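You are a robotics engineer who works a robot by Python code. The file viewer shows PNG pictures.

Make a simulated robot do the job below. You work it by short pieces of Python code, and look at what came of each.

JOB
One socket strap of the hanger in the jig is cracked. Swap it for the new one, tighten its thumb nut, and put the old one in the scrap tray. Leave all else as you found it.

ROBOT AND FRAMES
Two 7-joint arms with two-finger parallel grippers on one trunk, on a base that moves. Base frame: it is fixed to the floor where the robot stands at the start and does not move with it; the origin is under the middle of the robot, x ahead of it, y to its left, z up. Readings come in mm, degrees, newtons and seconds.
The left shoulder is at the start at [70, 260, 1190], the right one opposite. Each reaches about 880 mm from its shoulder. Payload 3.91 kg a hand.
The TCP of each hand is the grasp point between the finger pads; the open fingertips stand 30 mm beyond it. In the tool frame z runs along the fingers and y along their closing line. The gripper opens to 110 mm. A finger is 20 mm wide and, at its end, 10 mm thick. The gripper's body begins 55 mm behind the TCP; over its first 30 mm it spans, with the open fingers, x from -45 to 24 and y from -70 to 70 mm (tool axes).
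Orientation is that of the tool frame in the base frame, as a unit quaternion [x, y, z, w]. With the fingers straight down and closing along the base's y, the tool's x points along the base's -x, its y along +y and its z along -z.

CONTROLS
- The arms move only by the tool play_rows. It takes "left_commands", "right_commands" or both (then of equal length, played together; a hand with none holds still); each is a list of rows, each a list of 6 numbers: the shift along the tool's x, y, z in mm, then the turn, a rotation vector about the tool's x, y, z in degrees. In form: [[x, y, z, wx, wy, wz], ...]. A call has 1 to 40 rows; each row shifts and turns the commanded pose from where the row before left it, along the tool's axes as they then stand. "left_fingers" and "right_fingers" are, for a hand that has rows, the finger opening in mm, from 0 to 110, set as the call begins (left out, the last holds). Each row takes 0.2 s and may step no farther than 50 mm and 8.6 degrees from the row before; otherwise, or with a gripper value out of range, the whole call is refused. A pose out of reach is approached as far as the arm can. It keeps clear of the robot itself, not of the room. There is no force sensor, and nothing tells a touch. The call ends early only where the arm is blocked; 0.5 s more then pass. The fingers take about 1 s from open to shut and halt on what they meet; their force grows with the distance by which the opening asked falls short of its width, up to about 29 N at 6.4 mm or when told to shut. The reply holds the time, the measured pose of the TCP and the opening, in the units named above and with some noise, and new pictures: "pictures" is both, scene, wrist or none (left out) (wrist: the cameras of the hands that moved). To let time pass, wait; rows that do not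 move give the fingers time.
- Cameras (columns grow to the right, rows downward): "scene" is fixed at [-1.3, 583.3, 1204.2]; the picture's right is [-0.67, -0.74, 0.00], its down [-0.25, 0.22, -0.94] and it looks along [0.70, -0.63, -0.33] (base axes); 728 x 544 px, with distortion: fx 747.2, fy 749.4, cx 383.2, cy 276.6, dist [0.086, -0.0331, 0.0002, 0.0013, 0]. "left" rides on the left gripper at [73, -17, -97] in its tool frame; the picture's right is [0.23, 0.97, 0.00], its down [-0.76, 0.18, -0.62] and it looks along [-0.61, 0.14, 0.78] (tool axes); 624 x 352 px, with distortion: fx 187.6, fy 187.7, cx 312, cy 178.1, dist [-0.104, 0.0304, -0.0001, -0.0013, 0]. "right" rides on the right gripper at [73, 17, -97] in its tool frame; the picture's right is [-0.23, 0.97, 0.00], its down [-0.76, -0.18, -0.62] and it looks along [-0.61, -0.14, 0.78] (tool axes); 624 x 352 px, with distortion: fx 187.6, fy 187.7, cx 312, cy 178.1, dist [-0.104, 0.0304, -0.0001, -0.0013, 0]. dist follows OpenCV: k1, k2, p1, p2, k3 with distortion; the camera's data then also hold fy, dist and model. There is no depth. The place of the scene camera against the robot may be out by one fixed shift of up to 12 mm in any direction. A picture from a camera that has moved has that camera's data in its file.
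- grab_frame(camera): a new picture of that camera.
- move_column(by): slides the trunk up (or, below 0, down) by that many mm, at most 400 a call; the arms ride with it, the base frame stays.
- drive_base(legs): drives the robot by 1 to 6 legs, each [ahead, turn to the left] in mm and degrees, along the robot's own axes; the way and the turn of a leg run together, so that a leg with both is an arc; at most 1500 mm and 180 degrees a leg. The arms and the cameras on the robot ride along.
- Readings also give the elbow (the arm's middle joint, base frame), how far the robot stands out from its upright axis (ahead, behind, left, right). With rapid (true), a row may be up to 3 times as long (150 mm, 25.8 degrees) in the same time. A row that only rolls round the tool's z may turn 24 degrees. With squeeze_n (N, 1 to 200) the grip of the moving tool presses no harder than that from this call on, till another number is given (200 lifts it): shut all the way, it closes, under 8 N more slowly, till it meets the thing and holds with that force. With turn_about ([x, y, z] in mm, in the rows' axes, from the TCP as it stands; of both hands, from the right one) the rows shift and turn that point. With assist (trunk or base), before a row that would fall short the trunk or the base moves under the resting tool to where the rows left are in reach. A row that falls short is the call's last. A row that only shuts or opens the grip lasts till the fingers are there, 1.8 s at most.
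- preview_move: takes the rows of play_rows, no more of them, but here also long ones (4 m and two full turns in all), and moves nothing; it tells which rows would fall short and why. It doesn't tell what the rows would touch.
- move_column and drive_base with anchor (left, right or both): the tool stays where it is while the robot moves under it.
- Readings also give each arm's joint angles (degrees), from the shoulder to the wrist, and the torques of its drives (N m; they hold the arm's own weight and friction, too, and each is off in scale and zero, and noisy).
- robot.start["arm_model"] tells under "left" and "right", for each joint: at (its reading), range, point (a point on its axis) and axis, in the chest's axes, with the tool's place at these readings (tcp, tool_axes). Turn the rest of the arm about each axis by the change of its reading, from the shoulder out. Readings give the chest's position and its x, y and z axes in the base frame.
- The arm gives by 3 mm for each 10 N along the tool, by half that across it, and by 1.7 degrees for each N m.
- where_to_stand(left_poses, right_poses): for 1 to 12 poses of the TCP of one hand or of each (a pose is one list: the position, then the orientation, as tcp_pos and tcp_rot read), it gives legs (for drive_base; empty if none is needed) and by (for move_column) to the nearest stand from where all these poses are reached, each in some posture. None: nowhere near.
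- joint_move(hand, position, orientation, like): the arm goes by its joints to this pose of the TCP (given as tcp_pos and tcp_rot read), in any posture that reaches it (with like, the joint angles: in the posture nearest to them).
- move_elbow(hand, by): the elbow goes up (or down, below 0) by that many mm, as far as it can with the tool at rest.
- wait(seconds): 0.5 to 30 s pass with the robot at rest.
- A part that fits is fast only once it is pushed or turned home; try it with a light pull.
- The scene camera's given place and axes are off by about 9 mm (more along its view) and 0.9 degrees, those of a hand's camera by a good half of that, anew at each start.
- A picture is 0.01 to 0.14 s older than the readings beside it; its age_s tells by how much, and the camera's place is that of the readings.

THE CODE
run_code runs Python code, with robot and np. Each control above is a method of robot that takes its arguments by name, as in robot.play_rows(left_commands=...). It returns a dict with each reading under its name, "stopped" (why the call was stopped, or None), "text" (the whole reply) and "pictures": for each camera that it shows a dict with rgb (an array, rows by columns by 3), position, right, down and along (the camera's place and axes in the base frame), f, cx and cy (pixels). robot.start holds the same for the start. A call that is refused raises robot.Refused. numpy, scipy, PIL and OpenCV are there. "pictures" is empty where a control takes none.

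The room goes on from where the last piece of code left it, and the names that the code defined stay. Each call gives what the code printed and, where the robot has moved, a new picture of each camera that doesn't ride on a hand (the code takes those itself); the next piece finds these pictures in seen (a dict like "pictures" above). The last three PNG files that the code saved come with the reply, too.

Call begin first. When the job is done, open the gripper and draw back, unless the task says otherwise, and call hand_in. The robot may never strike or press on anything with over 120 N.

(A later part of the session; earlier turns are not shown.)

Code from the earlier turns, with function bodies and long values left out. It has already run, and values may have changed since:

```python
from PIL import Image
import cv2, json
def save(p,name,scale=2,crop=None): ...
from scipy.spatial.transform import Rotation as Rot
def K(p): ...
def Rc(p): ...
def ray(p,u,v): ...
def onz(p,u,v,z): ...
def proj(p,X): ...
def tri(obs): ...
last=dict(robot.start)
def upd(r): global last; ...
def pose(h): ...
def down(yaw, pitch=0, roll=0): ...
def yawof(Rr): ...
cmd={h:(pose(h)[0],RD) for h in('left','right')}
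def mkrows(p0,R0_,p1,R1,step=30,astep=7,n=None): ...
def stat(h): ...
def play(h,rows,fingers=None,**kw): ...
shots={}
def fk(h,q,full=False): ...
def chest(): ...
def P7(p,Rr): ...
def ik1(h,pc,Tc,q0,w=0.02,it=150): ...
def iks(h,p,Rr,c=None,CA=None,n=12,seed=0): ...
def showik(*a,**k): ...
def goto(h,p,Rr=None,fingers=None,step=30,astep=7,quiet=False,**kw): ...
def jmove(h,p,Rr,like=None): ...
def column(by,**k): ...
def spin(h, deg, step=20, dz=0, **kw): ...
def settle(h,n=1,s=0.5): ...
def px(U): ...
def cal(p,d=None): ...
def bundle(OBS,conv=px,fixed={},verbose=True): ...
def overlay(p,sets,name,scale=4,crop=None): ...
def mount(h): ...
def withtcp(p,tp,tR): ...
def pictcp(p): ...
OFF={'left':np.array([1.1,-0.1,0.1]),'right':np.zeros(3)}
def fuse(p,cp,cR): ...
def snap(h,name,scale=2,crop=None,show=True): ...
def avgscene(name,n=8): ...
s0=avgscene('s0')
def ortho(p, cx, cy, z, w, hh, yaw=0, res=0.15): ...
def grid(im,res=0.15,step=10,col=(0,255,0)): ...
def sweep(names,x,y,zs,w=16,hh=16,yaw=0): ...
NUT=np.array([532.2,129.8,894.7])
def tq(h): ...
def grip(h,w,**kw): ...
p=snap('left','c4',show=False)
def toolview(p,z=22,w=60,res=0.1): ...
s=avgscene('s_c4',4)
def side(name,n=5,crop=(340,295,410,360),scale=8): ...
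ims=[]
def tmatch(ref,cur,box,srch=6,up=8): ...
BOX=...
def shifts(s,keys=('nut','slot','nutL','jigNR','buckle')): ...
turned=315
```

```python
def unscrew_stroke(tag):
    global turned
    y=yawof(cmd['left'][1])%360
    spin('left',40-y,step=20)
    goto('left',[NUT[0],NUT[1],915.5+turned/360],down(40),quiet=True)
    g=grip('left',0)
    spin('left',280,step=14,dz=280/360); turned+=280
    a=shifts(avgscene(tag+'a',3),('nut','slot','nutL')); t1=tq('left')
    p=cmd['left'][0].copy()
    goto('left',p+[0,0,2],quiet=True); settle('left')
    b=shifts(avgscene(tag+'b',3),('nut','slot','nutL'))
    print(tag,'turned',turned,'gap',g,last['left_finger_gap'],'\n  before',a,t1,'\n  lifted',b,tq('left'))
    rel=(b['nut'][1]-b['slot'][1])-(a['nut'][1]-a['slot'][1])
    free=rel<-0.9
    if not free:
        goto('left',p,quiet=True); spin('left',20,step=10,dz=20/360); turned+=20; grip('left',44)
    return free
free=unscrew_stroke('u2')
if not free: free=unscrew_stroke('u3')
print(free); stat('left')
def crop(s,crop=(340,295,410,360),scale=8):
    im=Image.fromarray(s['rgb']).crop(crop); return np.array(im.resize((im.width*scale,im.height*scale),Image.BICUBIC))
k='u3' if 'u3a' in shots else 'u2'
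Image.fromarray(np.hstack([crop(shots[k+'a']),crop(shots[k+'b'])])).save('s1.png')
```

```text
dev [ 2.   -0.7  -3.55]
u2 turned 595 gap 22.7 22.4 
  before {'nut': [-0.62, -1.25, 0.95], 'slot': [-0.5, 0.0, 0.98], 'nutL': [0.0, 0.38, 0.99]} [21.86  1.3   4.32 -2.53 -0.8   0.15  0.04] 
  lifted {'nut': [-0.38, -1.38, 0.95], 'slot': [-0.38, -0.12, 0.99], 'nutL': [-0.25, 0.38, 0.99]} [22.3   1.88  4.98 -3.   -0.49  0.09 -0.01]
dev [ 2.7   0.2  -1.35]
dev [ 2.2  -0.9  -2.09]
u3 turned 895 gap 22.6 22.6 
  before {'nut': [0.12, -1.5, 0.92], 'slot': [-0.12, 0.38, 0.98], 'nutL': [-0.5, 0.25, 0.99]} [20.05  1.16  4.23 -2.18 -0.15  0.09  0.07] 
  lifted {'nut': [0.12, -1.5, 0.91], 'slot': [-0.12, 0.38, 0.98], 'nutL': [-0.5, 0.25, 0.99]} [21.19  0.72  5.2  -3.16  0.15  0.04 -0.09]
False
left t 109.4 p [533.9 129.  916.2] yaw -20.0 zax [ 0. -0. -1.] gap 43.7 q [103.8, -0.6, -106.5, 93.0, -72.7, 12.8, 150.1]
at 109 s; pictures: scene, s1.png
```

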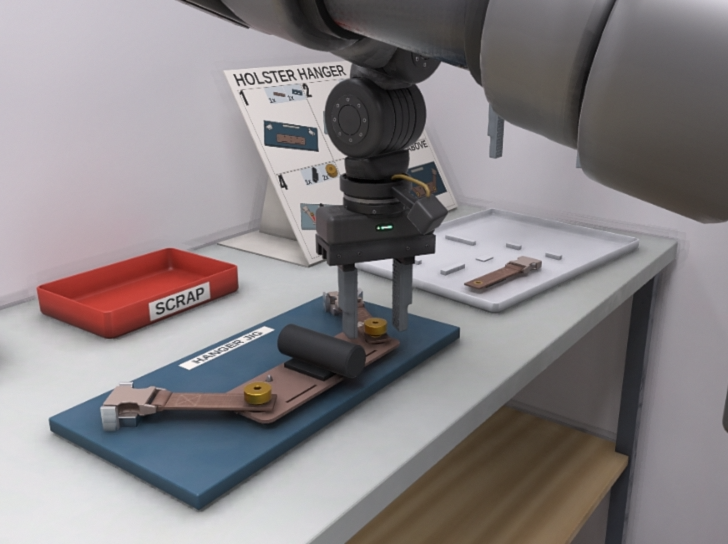

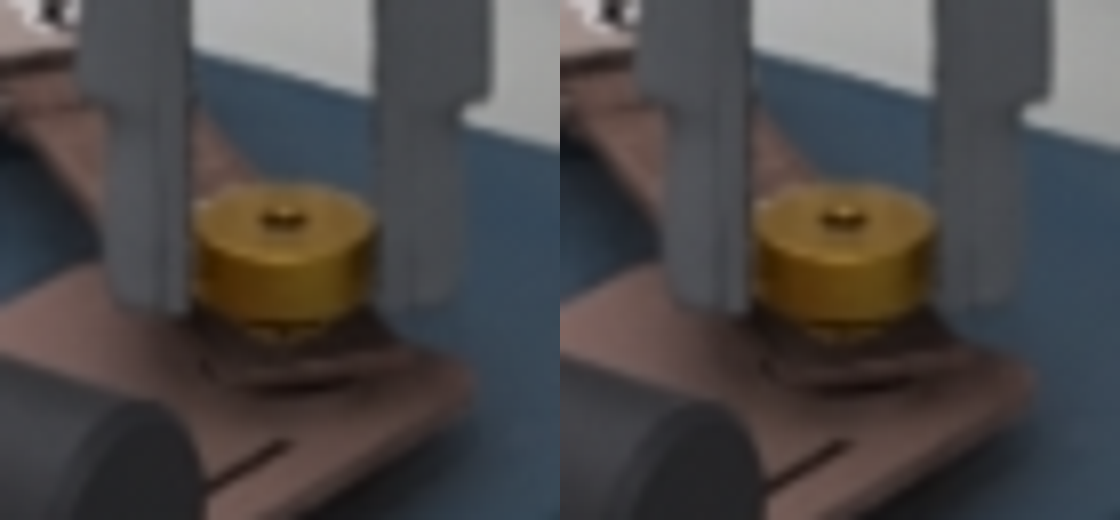

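```python
ref=avgscene('t0',3); base=cmd['left'][0].copy()
fb=(394,296,416,316)
for dz in (1,2,3,4,6,4,3,2,1,0,-1,0):
    goto('left',base+[0,0,dz],quiet=True); settle('left')
    print(dz,tmatch(ref,avgscene('t1',2),(390,255,418,290),srch=9),pose('left')[0]-base,tq('left')[:4])
```

```text
dev [ 1.6   0.1  -3.44]
1 [-1.  0.  1.] [ 1.6   0.2  -2.54] [21.53  1.07  5.46 -2.77]
2 [-0.12 -1.    0.99] [ 1.6  -0.2   0.36] [21.5   0.37  5.37 -3.07]
dev [ 1.6  -0.2  -2.74]
3 [ 0.   -0.88  0.99] [ 1.6  -0.2   0.26] [21.52  0.87  5.33 -2.93]
4 [ 0.   -2.    0.98] [1.2  0.2  2.26] [20.93  1.59  5.49 -2.85]
6 [-0.25 -1.    0.95] [ 1.5  -0.5   4.16] [21.55  0.78  5.32 -2.89]
dev [ 1.6  -0.1  -1.94]
4 [-0.25 -2.38  0.97] [ 1.6  -0.2   2.06] [21.75  0.79  5.49 -3.01]
3 [-1.12 -1.88  0.98] [ 2.   -0.4   2.26] [21.86  0.98  5.48 -2.8 ]
dev [ 1.    1.   -2.94]
2 [-1.25 -1.12  0.99] [ 1.    1.   -0.94] [21.72  0.87  5.3  -2.86]
1 [-1.25 -1.    0.99] [ 1.2   0.9  -1.14] [21.38  0.72  5.4  -2.8 ]
dev [ 3.3   0.2  -2.04]
0 [-1.25 -0.12  1.  ] [ 3.3   0.1  -2.24] [21.73  0.69  5.5  -2.79]
dev [ 1.3  -0.2  -2.64]
-1 [-0.25  0.88  0.99] [ 1.2  -0.3  -3.64] [21.66  1.    5.31 -2.88]
dev [ 1.7   1.4  -2.24]
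0 [-1.25  0.38  0.99] [ 1.6   1.4  -2.14] [21.44  0.54  5.32 -2.83]
at 121 s; pictures: scene
```

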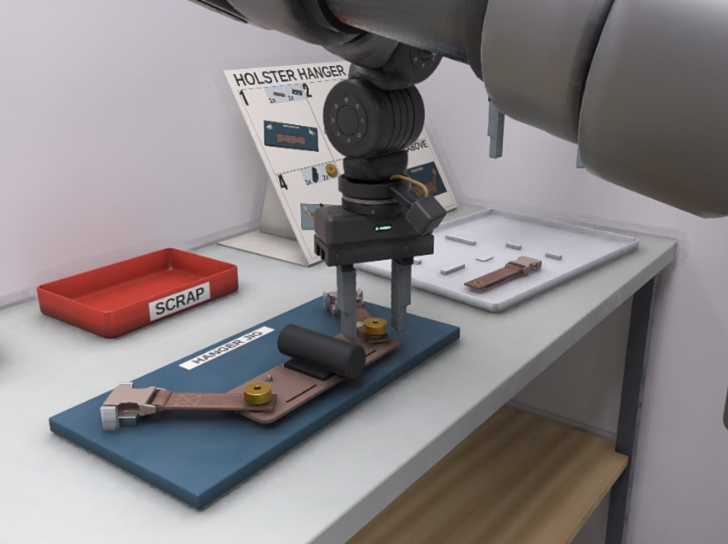

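```python
def goto(h,p,Rr=None,fingers=None,step=30,astep=7,quiet=False,**kw):
    p0,R0_=cmd[h]; p=np.array(p,float)
    if Rr is None: Rr=R0_
    r=play(h,mkrows(p0,R0_,p,Rr,step,astep),fingers,**kw)
    pm,Rm=pose(h)
    if r.get('stopped') or 'out of reach' in r['text'] or 'short by' in r['text']:
        cmd[h]=(pm-OFF[h],Rm); print('!!',[l for l in r['text'].split('\n') if 'short' in l or 'reach' in l or 'block' in l or 'stop' in l])
    else:
        cmd[h]=(p,Rr)
        if np.linalg.norm(pm-p)>4.5: print('dev',pm-p)
    if not quiet: stat(h)
    return r
PITCH=0.9
def unscrew_stroke(tag):
    global turned
    y=yawof(cmd['left'][1])%360
    spin('left',40-y,step=20)
    goto('left',[NUT[0],NUT[1],915.7+PITCH*turned/360],down(40),quiet=True)
    g=grip('left',0)
    spin('left',280,step=14,dz=PITCH*280/360); turned+=280
    a=shifts(avgscene(tag+'a',3),('nut','slot','nutL')); t1=tq('left')
    p=cmd['left'][0].copy()
    goto('left',p+[0,0,3.5],quiet=True); settle('left')
    b=shifts(avgscene(tag+'b',3),('nut','slot','nutL'))
    print(tag,'turned',turned,'gap',g,last['left_finger_gap'],'\n  before',a,t1,'\n  lifted',b,tq('left'))
    rel=(b['nut'][1]-b['slot'][1])-(a['nut'][1]-a['slot'][1])
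    free=rel<-0.7
    Image.fromarray(np.hstack([crop(shots[tag+'a']),crop(shots[tag+'b'])])).save(tag+'.png')
    if not free:
        goto('left',p,quiet=True); spin('left',20,step=10,dz=20/360); turned+=20
    return free
free=unscrew_stroke('u4'); print(free)
```

```text
u4 turned 1195 gap 21.7 21.7 
  before {'nut': [0.25, -2.25, 0.9], 'slot': [0.0, 0.38, 0.98], 'nutL': [-0.25, 0.38, 0.99]} [19.86  1.55  4.35 -2.22 -0.25  0.34 -0.03] 
  lifted {'nut': [0.12, -4.25, 0.91], 'slot': [-0.38, -1.12, 0.98], 'nutL': [-0.88, -0.62, 0.99]} [22.35  1.12  5.21 -2.8  -0.46  0.27 -0.03]
False
at 133 s; pictures: scene, u4.png
```

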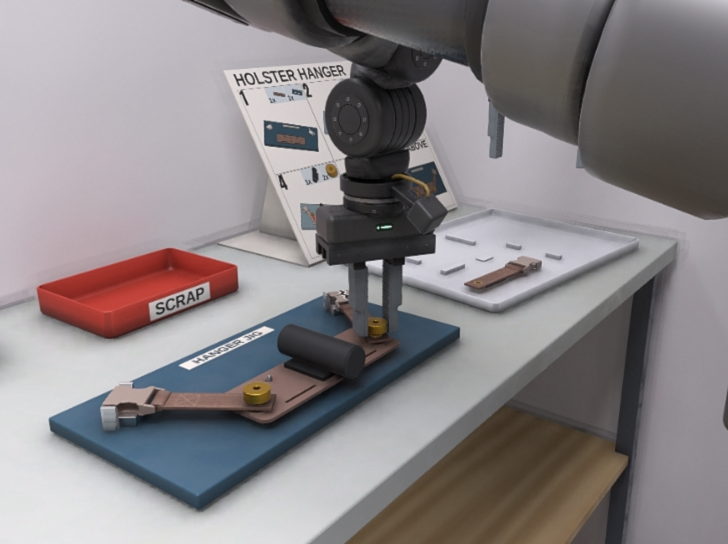

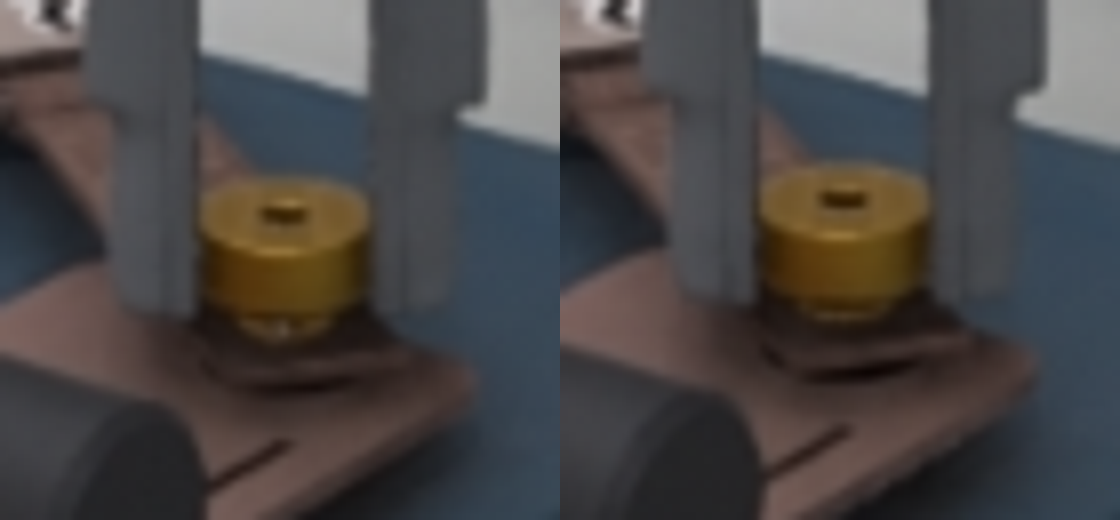

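```python
grip('left',44); settle('left')
print(shifts(avgscene('t1',3),('nut','slot','nutL','jigNR')))
free=unscrew_stroke('u5'); print(free)
```

```text
{'nut': [0.38, -2.25, 0.89], 'slot': [-0.25, 0.62, 0.97], 'nutL': [-1.0, 0.12, 0.99], 'jigNR': [0.0, 0.0, 1.0]}
dev [ 3.4   0.3  -3.74]
u5 turned 1495 gap 22.5 22.5 
  before {'nut': [0.0, -3.12, 0.9], 'slot': [-0.12, 0.38, 0.98], 'nutL': [-0.38, 0.38, 0.99]} [21.52  1.57  4.19 -3.   -0.66  0.15  0.01] 
  lifted {'nut': [0.12, -5.12, 0.91], 'slot': [-0.38, -1.0, 0.98], 'nutL': [-0.62, 0.25, 0.99]} [22.47  1.32  5.08 -3.14 -0.37  0.12  0.01]
False
at 146 s; pictures: scene, u5.png
```

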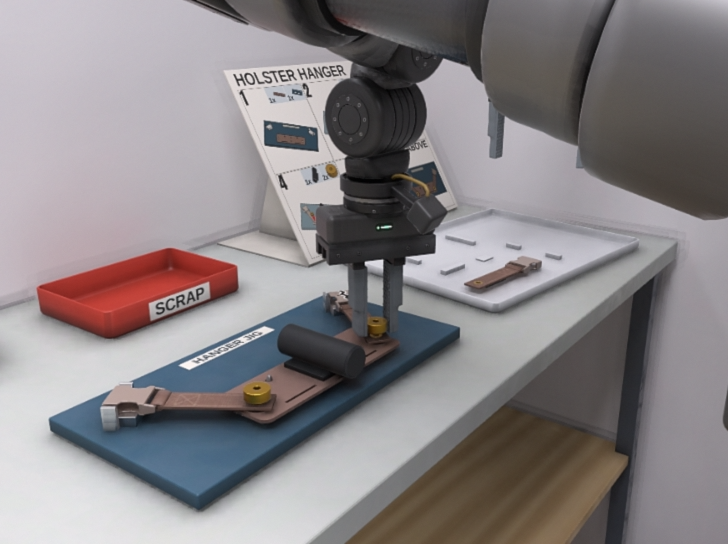

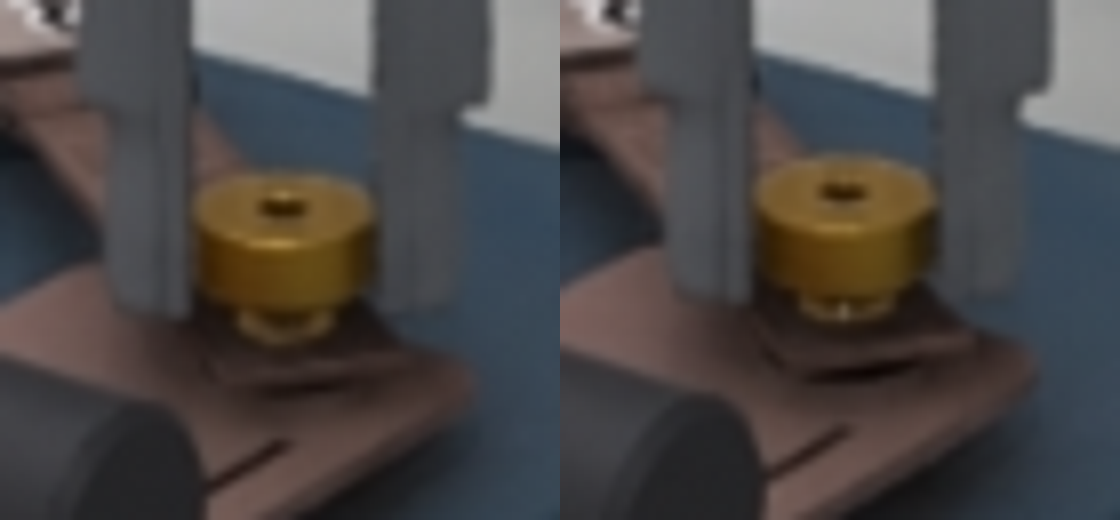

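```python
grip('left',44); settle('left')
print(shifts(avgscene('t1',3),('nut','slot','nutL','jigNR')))
ref=avgscene('t0',3);p0=pose('left')[0]; print(p0-cmd['left'][0])
fbox=(362,222,425,262)
for d,n in ((0.04,3),(0.06,2),(0.14,1)):
    for i in range(n): play('left',[[0,0,-d,0,0,0]]*40)
    settle('left'); print(d,'asked',d*40*n,tmatch(ref,avgscene('t1',2),fbox,srch=20,up=4),pose('left')[0]-p0)
```

```text
{'nut': [0.25, -3.12, 0.9], 'slot': [-0.25, 0.62, 0.97], 'nutL': [-0.88, 0.25, 0.99], 'jigNR': [0.0, 0.0, 1.0]}
[-0.9  -0.1  -3.99]
0.04 asked 4.800000000000001 [0. 0. 1.] [0. 0. 0.]
0.06 asked 4.8 [-0.5  -7.5   0.98] [0.7 0.6 8.9]
0.14 asked 5.6000000000000005 [  0.25 -11.75   0.98] [ 3.  -0.6 12.3]
at 198 s; pictures: scene
```

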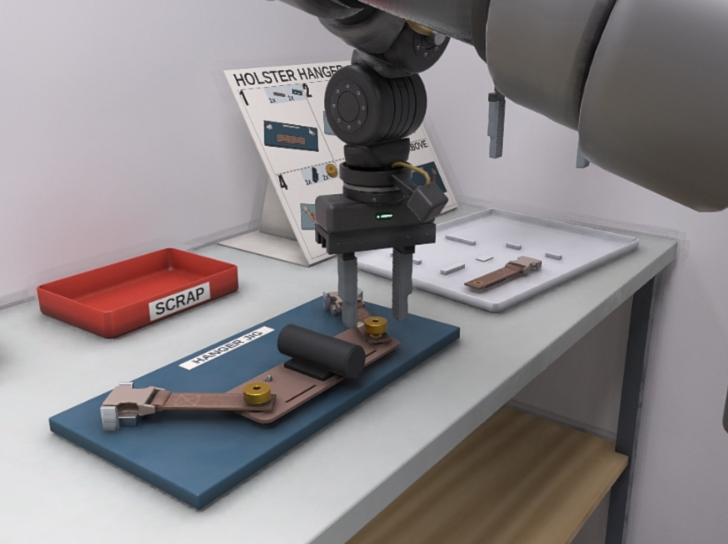

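```python
cmd['left']=(cmd['left'][0]+[0,0,12-4.1],cmd['left'][1])
def rows_to(p0,R0_,targets):
    rows=[];p=np.array(p0,float);Rk=R0_
    for pt,Rt in targets:
        d=np.round(Rk.inv().apply(pt-p),1); w=np.round(np.degrees((Rk.inv()*Rt).as_rotvec()),1)
        rows.append([float(x) for x in np.r_[d,w]]); p=p+Rk.apply(d); Rk=Rk*Rot.from_rotvec(np.radians(w))
    return rows,p,Rk
def follow(h,targets,fingers=None,quiet=True,**kw):
    rows,p,Rk=rows_to(*cmd[h],targets); r=play(h,rows,fingers,**kw); pm,Rm=pose(h)
    if r.get('stopped') or 'out of reach' in r['text'] or 'short by' in r['text']:
        cmd[h]=(pm-OFF[h],Rm); print('!!',r.get('stopped'),[l for l in r['text'].split('\n') if 'short' in l or 'reach' in l or 'block' in l or 'stop' in l])
    else:
        cmd[h]=(p,Rk)
        if np.linalg.norm(pm-p-OFF[h])>4: print('dev',pm-p)
    LOG[h].append(np.r_[pm-cmd[h][0],np.degrees((Rm*cmd[h][1].inv()).as_rotvec())])
    if not quiet: stat(h)
    return r
LOG={'left':[],'right':[]}
def goto(h,p,Rr=None,fingers=None,step=30,astep=7,quiet=False,**kw):
    p0,R0_=cmd[h]; p=np.array(p,float)
    if Rr is None: Rr=R0_
    rv=(R0_.inv()*Rr).as_rotvec(); n=max(1,int(np.ceil(max(np.linalg.norm(p-p0)/step,np.degrees(np.linalg.norm(rv))/astep))))
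    return follow(h,[(p0+(p-p0)*(i+1)/n,R0_*Rot.from_rotvec(rv*(i+1)/n)) for i in range(n)],fingers,quiet,**kw)
def spin(h,deg,step=20,dz=0,**kw):
    p0,R0_=cmd[h]; n=max(1,int(np.ceil(abs(deg)/step))); zt=R0_.apply([0,0,1])
    return follow(h,[(p0-zt*dz*(i+1)/n,R0_*Rot.from_euler('z',-deg*(i+1)/n,degrees=True)) for i in range(n)],**kw)
def nutcenter(p,z,xy,w=36):
    im=ortho(p,xy[0],xy[1],z,w,w,0,0.1).astype(np.float32); n=im.shape[0]
    g=im[...,0]*0.5+im[...,1]*0.5-im[...,2]
    # dark bore: centroid of non-yellow pixels near the middle
    Y,X=np.mgrid[:n,:n]; cx_,cy_=n/2-.5,n/2-.5
    for k in range(6):
        rr=np.hypot(X-cx_,Y-cy_); ref=np.median(g[(rr>50)&(rr<70)]); wgt=np.clip((0.75*ref-g)/(0.5*ref),0,1)*(rr<50)
        cx_,cy_=(wgt*X).sum()/wgt.sum(),(wgt*Y).sum()/wgt.sum()
    return np.array([xy[0]-(cy_-n/2+.5)*0.1,xy[1]-(cx_-n/2+.5)*0.1])
def fitaxis(names,z0,xy):
    obs=[]
    for n in names:
        c_=nutcenter(shots[n],z0,xy); q=cal(shots[n]); obs.append((q,*proj(q,[*c_,z0])[0])); print('  ',n,c_)
    return tri(obs)
print(cmd['left'][0]); goto('left',[NUT[0],NUT[1],927],down(-20),quiet=True)
for i,d in enumerate((0,-90,-90,-90)):
    if d: spin('left',d)
    settle('left'); snap('left','d%d'%i,show=False)
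print(fitaxis(['d0','d1','d2','d3'],897.5,NUT)); print(np.array(LOG['left']))
print('start views',fitaxis(['a6','a7','a9','a10','a11','a12','a13','c1','c2'],893.5,NUT))
Image.fromarray(np.hstack([grid(ortho(shots['d%d'%i],NUT[0],NUT[1],897.5,36,36,0,0.12),0.12) for i in range(4)])).save('o.png')
```

```text
[532.2  129.8  927.39]
   d0 [531.79 129.97]
   d1 [530.79 129.21]
   d2 [530.58 129.5 ]
   d3 [531.33 130.33]
(array([531.12, 129.75, 898.4 ]), array([0.3 , 0.25, 0.32, 0.15]))
[[ 2.   -0.8   0.81  0.07 -0.25 -0.28]
 [ 1.7   0.6   0.51 -0.16  0.03 -0.11]
 [ 1.3   0.5   0.91 -0.04 -0.23 -0.39]
 [ 0.3  -1.3  -0.29 -0.03 -0.16 -0.2 ]]
   a6 [532.53 130.56]
   a7 [532.3  129.11]
   a9 [531.59 130.21]
   a10 [532.81 129.33]
   a11 [532.9  130.08]
   a12 [533.   130.48]
   a13 [533.19 129.7 ]
   c1 [531.99 129.54]
   c2 [533.04 128.86]
start views (array([532.58, 129.74, 893.62]), array([0.83, 0.66, 0.98, 0.48, 0.42, 0.58, 0.62, 0.61, 0.94]))
at 204 s; pictures: scene, o.png
```

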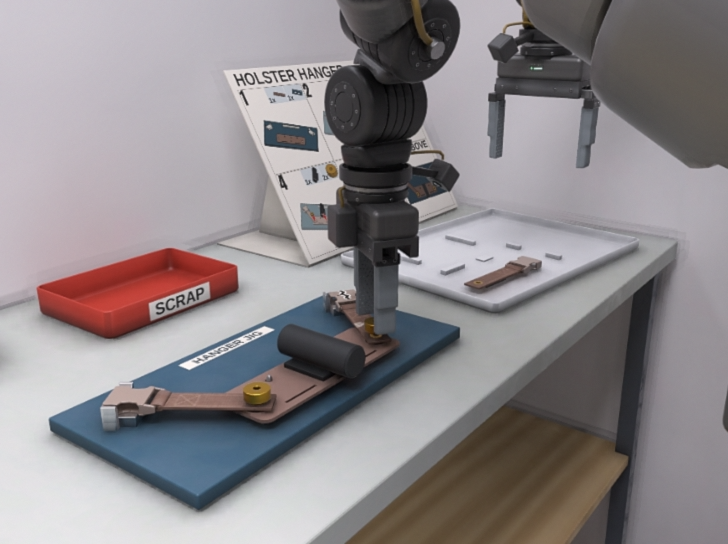

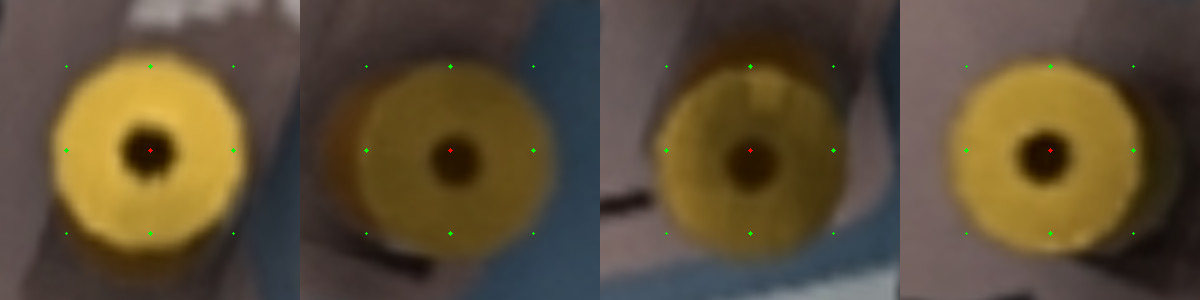

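```python
NUT[:2]=[531.5,129.8]; PITCH=1.0
def unscrew_stroke(tag):
    global turned
    y=yawof(cmd['left'][1])%360
    spin('left',40-y,step=20)
    goto('left',[NUT[0],NUT[1],915.8+PITCH*turned/360],down(40),quiet=True,step=4)
    g=grip('left',0)
    spin('left',280,step=14,dz=PITCH*280/360); turned+=280
    a=shifts(avgscene(tag+'a',3),('nut','slot','nutL')); t1=tq('left')
    p=cmd['left'][0].copy()
    goto('left',p+[0,0,3],quiet=True); settle('left')
    b=shifts(avgscene(tag+'b',3),('nut','slot','nutL'))
    print(tag,'turned',turned,'gap',g,last['left_finger_gap'],'\n  before',a,t1,'\n  lifted',b,tq('left'))
    free=(b['slot'][1]-a['slot'][1])>-0.5 and b['nut'][1]-a['nut'][1]<-1.2
    Image.fromarray(np.hstack([crop(shots[tag+'a']),crop(shots[tag+'b'])])).save(tag+'.png')
    if not free:
        goto('left',p,quiet=True); spin('left',20,step=10,dz=20/360); turned+=20
    return free
free=unscrew_stroke('u6'); print(free)
```

```text
u6 turned 1795 gap 22.5 22.5 
  before {'nut': [0.12, -4.0, 0.9], 'slot': [0.12, 0.38, 0.98], 'nutL': [0.0, 0.5, 0.99]} [20.49  1.53  5.25 -3.11 -0.16  0.32  0.01] 
  lifted {'nut': [0.0, -6.0, 0.9], 'slot': [-0.12, -1.5, 0.98], 'nutL': [-0.12, -0.12, 0.99]} [22.48  1.72  5.51 -3.23 -0.11  0.02  0.02]
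False
at 214 s; pictures: scene, u6.png
```

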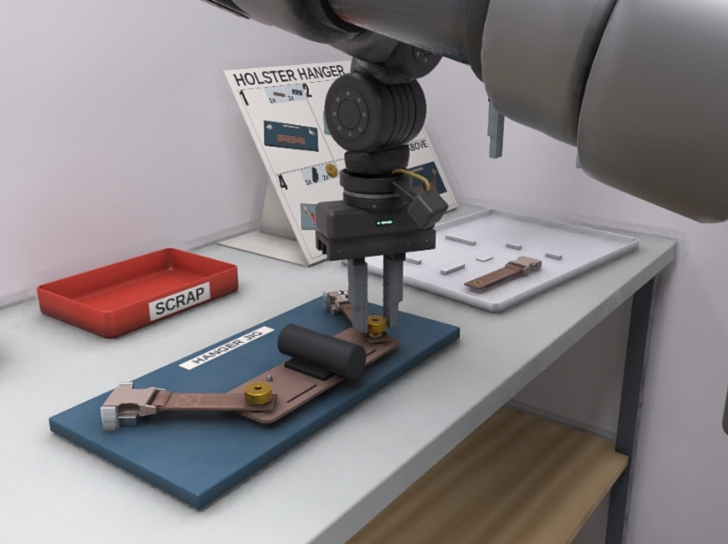

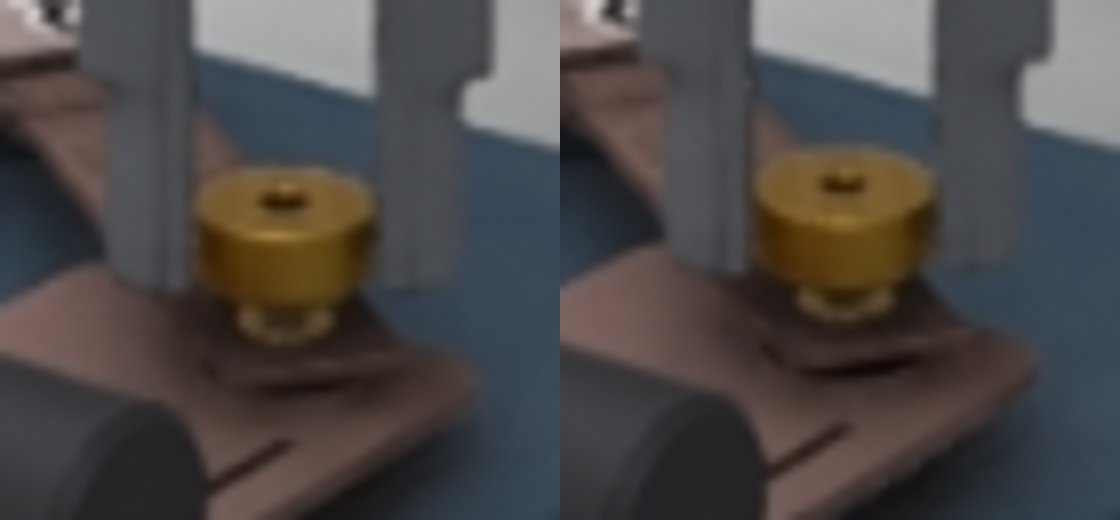

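```python
def trial(tag,h=3):
    a=shifts(avgscene(tag+'a',3),('nut','slot','nutL')); t1=tq('left'); p=cmd['left'][0].copy()
    goto('left',p+[0,0,h],quiet=True); settle('left')
    b=shifts(avgscene(tag+'b',3),('nut','slot','nutL'))
    print(tag,'turned',turned,'gap',last['left_finger_gap'],'z',p[2],'\n  before',a,t1,'\n  lifted',b,tq('left'))
    held=(b['slot'][1]-a['slot'][1])<-0.6
    Image.fromarray(np.hstack([crop(shots[tag+'a']),crop(shots[tag+'b'])])).save(tag+'.png')
    if held: goto('left',p,quiet=True)
    return held
def unscrew2(tag):
    global turned
    grip('left',44); y=yawof(cmd['left'][1])%360
    spin('left',40-y,step=20)
    goto('left',[NUT[0],NUT[1],915.6+turned/360],down(40),quiet=True,step=4)
    grip('left',0); spin('left',300,step=12,dz=300/360); turned+=300
    return trial(tag)
held=trial('u6x')
if held: held=unscrew2('u7')
print('held',held)
```

```text
u6x turned 1815 gap 22.5 z 920.8930555555559 
  before {'nut': [0.38, -4.25, 0.88], 'slot': [0.12, 0.0, 0.98], 'nutL': [0.38, 0.38, 0.99]} [21.62  0.62  5.4  -3.15 -0.01  0.19 -0.01] 
  lifted {'nut': [0.12, -7.0, 0.85], 'slot': [-0.62, -2.25, 0.97], 'nutL': [-0.62, 0.0, 0.99]} [22.34  0.73  5.69 -2.96  0.02  0.09 -0.02]
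u7 turned 2115 gap 21.6 z 921.3930555555561 
  before {'nut': [0.62, -3.88, 0.87], 'slot': [-0.38, 0.62, 0.96], 'nutL': [-1.0, 0.12, 0.99]} [21.22  0.67  5.45 -3.05 -0.01  0.19  0.01] 
  lifted {'nut': [0.5, -6.88, 0.84], 'slot': [-0.25, 0.62, 0.98], 'nutL': [-1.0, 0.12, 0.99]} [21.53  0.96  5.33 -3.1   0.14  0.06 -0.02]
held False
at 228 s; pictures: scene, u6x.png, u7.png
```

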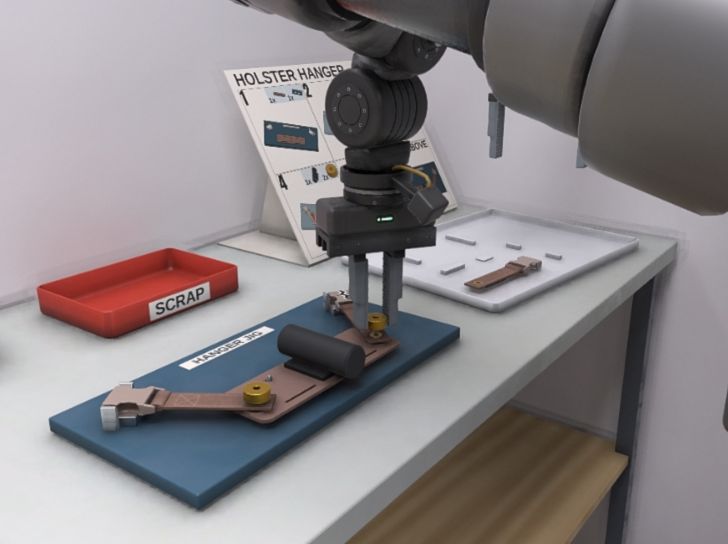

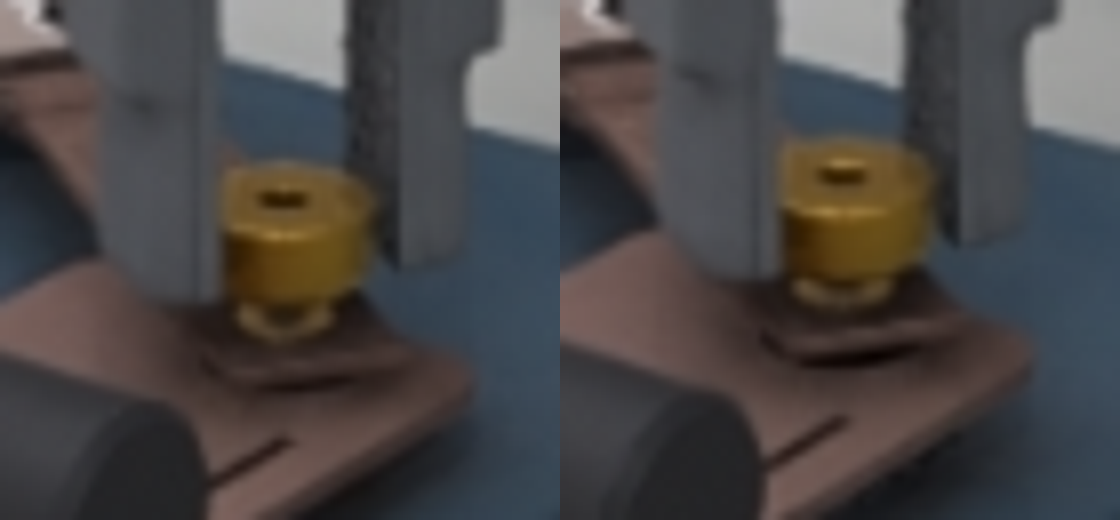

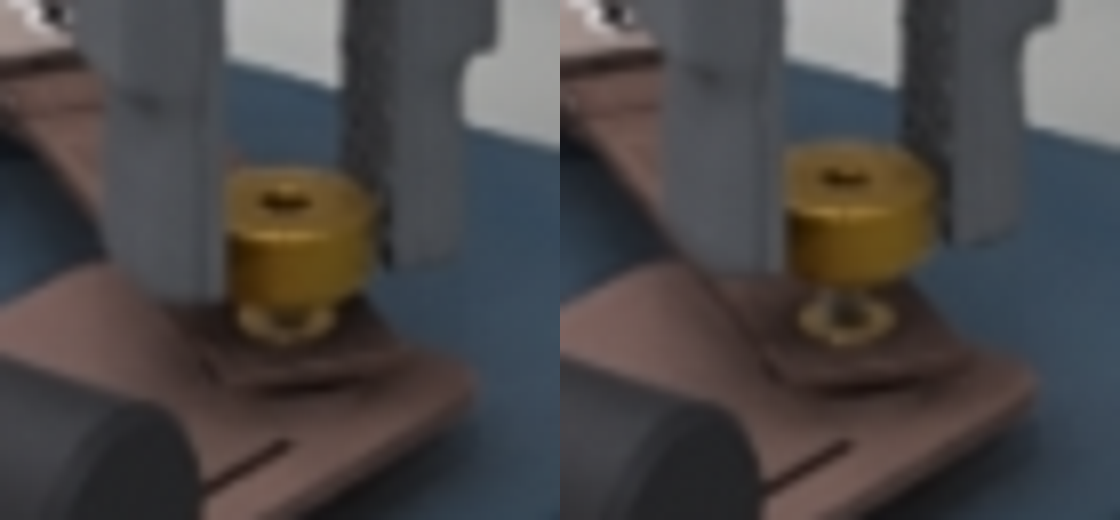

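```python
NUT_OFF_POSE=(cmd['left'][0]-[0,0,3],cmd['left'][1]); print(NUT_OFF_POSE[0],yawof(NUT_OFF_POSE[1]))
snap('left','e0',show=False)
goto('left',[NUT[0],NUT[1],945],step=6); settle('left'); snap('left','e1',4,(230,70,400,210))
s=avgscene('e1s',6); save(s,'s1.png',8,(310,265,420,365))
goto('left',[NUT[0],NUT[1],1000]); goto('left',[500,400,1040],down(-10))
snap('left','e2',show=False)
Image.fromarray(np.hstack([toolview(shots[k]) for k in('e0','e2')])).save('o.png')
```

```text
[531.56 129.79 921.39] -19.999999999999936
left t 229.1 p [532.7 131.1 946.5] yaw -20.4 zax [ 0.  0. -1.] gap 21.6 q [107.9, -0.4, -106.3, 94.1, -72.6, 16.5, 150.7]
left t 230.5 p [ 532.9  131.5 1001.7] yaw -20.4 zax [ 0.  0. -1.] gap 21.6 q [116.4, -0.4, -107.4, 94.3, -70.7, 24.9, 151.1]
left t 233.0 p [ 500.4  400.5 1042.1] yaw -10.0 zax [ 0.  0. -1.] gap 21.6 q [126.7, 32.4, -121.4, 104.3, -72.9, 26.7, 133.9]
at 233 s; pictures: scene, e1.png, s1.png, o.png
```

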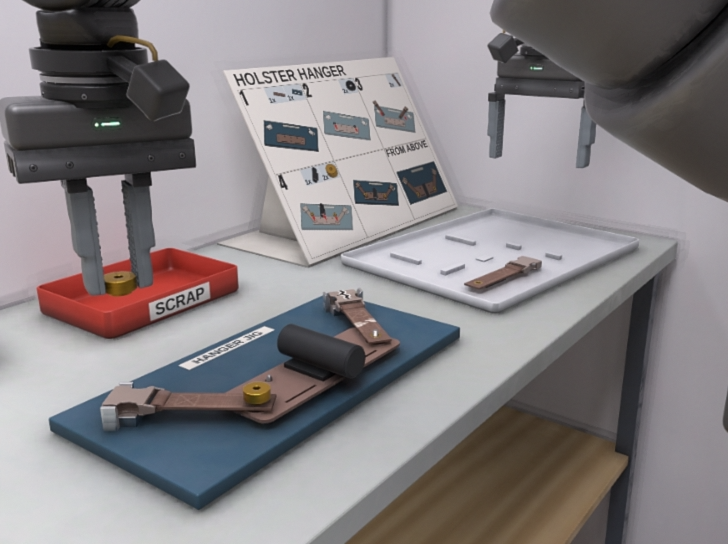

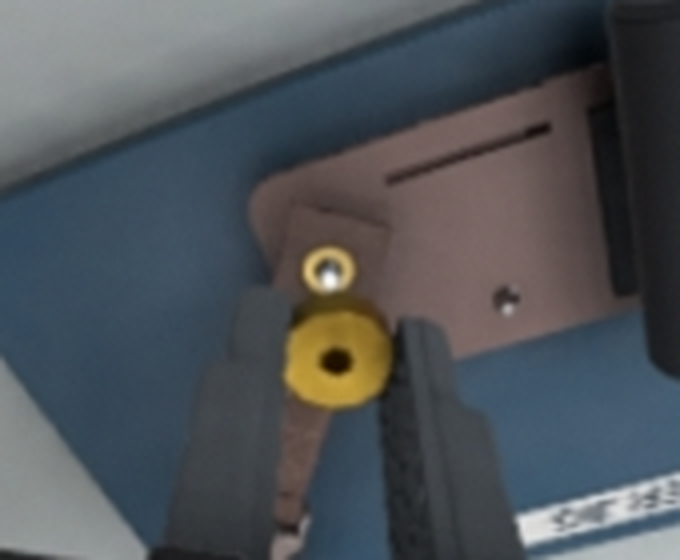

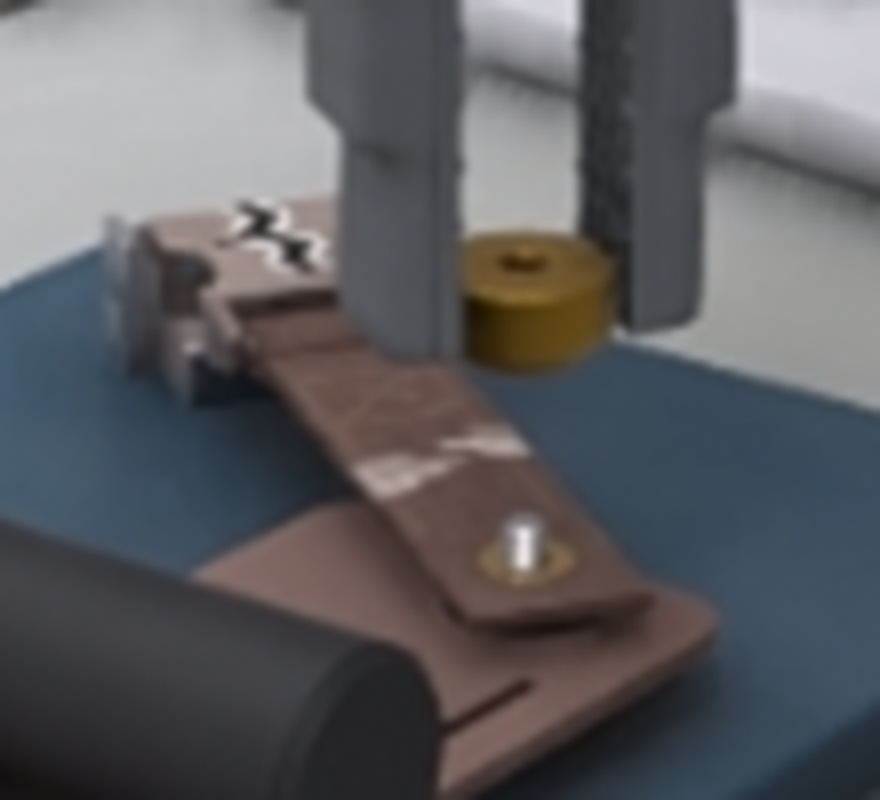

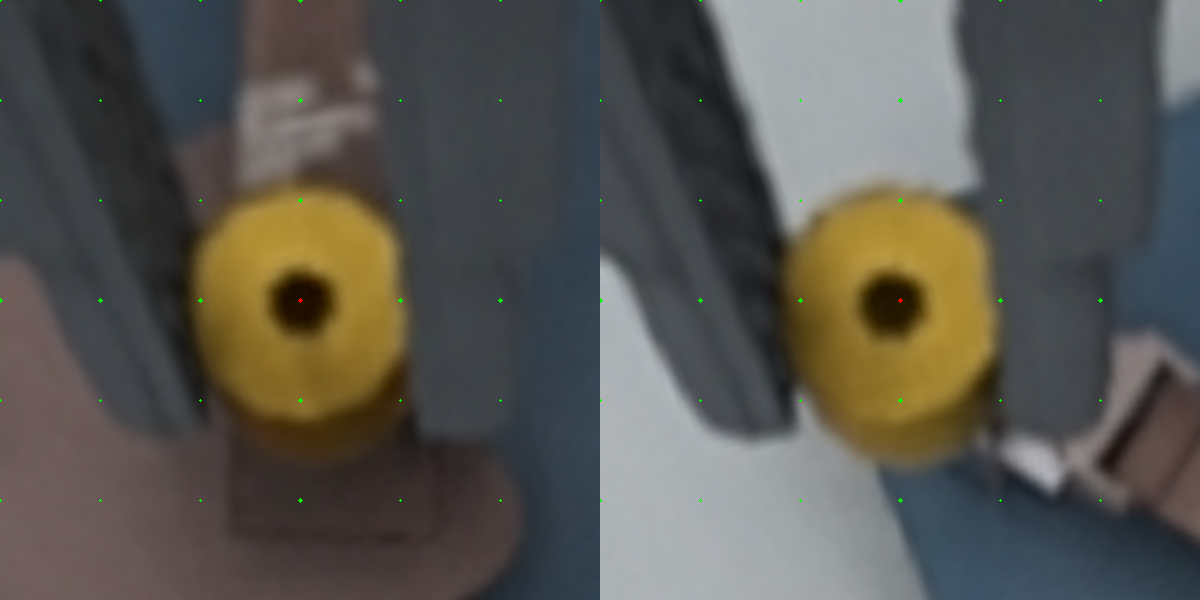

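```python
stat('right');print(cmd['right'][0],np.degrees((cmd['right'][1]*down(-77).inv()).as_rotvec()))
goto('right',[590,20,1020],down(-60))
views=[('r1',[590,105,960],down(-22)),('r2',[600,120,965],down(-22,-20)),('r3',[600,90,960],down(-90)),('r4',[590,90,975],down(-90,0,20)),('r5',[560,100,975],down(-90,0,-20)),('r6',[560,110,960],down(-160)),('r7',[560,140,960],down(-230)),('r8',[590,150,965],down(-290,15)),('r9',[580,130,965],down(-290,-20))]
for nm,p,Rr in views:
    r=goto('right',p,Rr)
    settle('right'); snap('right',nm,show=nm in('r1','r3','r7'))
print(np.array(LOG['right']))
```

```text
right t 233.0 p [ 592.7 -201.9 1041.8] yaw -76.8 zax [-0. -0. -1.] gap 109.8 q [133.0, 43.3, -125.7, 115.2, -73.7, 25.5, -113.8]
[ 590. -200. 1040.] [0. 0. 0.]
right t 235.8 p [ 590.4   19.4 1020.9] yaw -59.7 zax [ 0. -0. -1.] gap 109.8 q [122.2, 13.3, -116.6, 100.1, -66.7, 27.4, -111.6]
right t 237.4 p [590.1 104.5 962.3] yaw -21.8 zax [ 0. -0. -1.] gap 109.8 q [116.4, -0.4, -122.0, 88.4, -58.6, 27.2, -145.9]
right t 239.7 p [600.8 119.6 966.9] yaw -21.8 zax [ 0.32 -0.13 -0.94] gap 109.8 q [119.9, -10.6, -125.0, 90.3, -64.3, 15.0, -138.2]
right t 243.0 p [601.   90.5 960.9] yaw -89.8 zax [-0.  0. -1.] gap 109.8 q [111.0, 4.0, -113.0, 86.9, -69.5, 22.0, -84.1]
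right t 244.5 p [591.1  89.8 975.6] yaw -89.7 zax [-0.35 -0.   -0.94] gap 109.8 q [110.6, -0.3, -119.3, 70.4, -71.9, 49.1, -98.0]
right t 246.7 p [561.3 100.5 975.8] yaw -90.0 zax [ 0.34  0.   -0.94] gap 109.8 q [117.5, -0.7, -112.7, 107.0, -70.1, 2.3, -61.1]
right t 249.7 p [561.  109.1 960. ] yaw -159.7 zax [ 0.01 -0.   -1.  ] gap 109.8 q [111.6, 1.4, -111.1, 92.4, -68.8, 20.6, -5.9]
right t 252.8 p [559.8 139.2 962.4] yaw 130.2 zax [ 0. -0. -1.] gap 109.8 q [111.8, -3.1, -111.6, 86.7, -68.5, 22.9, 63.1]
right t 255.6 p [590.4 148.2 965.4] yaw 70.0 zax [-0.09 -0.24 -0.97] gap 109.8 q [113.7, -21.7, -133.3, 57.9, -73.5, 50.7, 104.4]
right t 257.6 p [579.8 129.  964.8] yaw 70.2 zax [ 0.12  0.33 -0.94] gap 109.8 q [110.1, 11.5, -109.3, 102.3, -54.2, 4.4, 126.3]
[[ 0.39 -0.58  0.9  -0.21 -0.14  0.25]
 [ 0.1  -0.5   2.3  -0.13 -0.09  0.21]
 [ 0.76 -0.44  1.91 -0.25 -0.01  0.18]
 [ 1.03  0.47  0.95  0.23  0.04  0.19]
 [ 1.1  -0.23  0.61  0.05  0.32  0.35]
 [ 1.25  0.45  0.78  0.23 -0.17  0.07]
 [ 0.99 -0.93  0.01 -0.18 -0.27  0.26]
 [-0.15 -0.79  2.41 -0.09 -0.21  0.18]
 [ 0.41 -1.8   0.37  0.18  0.19  0.04]
 [-0.23 -0.95 -0.2   0.25  0.01  0.24]]
at 258 s; pictures: scene, r1.png, r3.png, r7.png
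```

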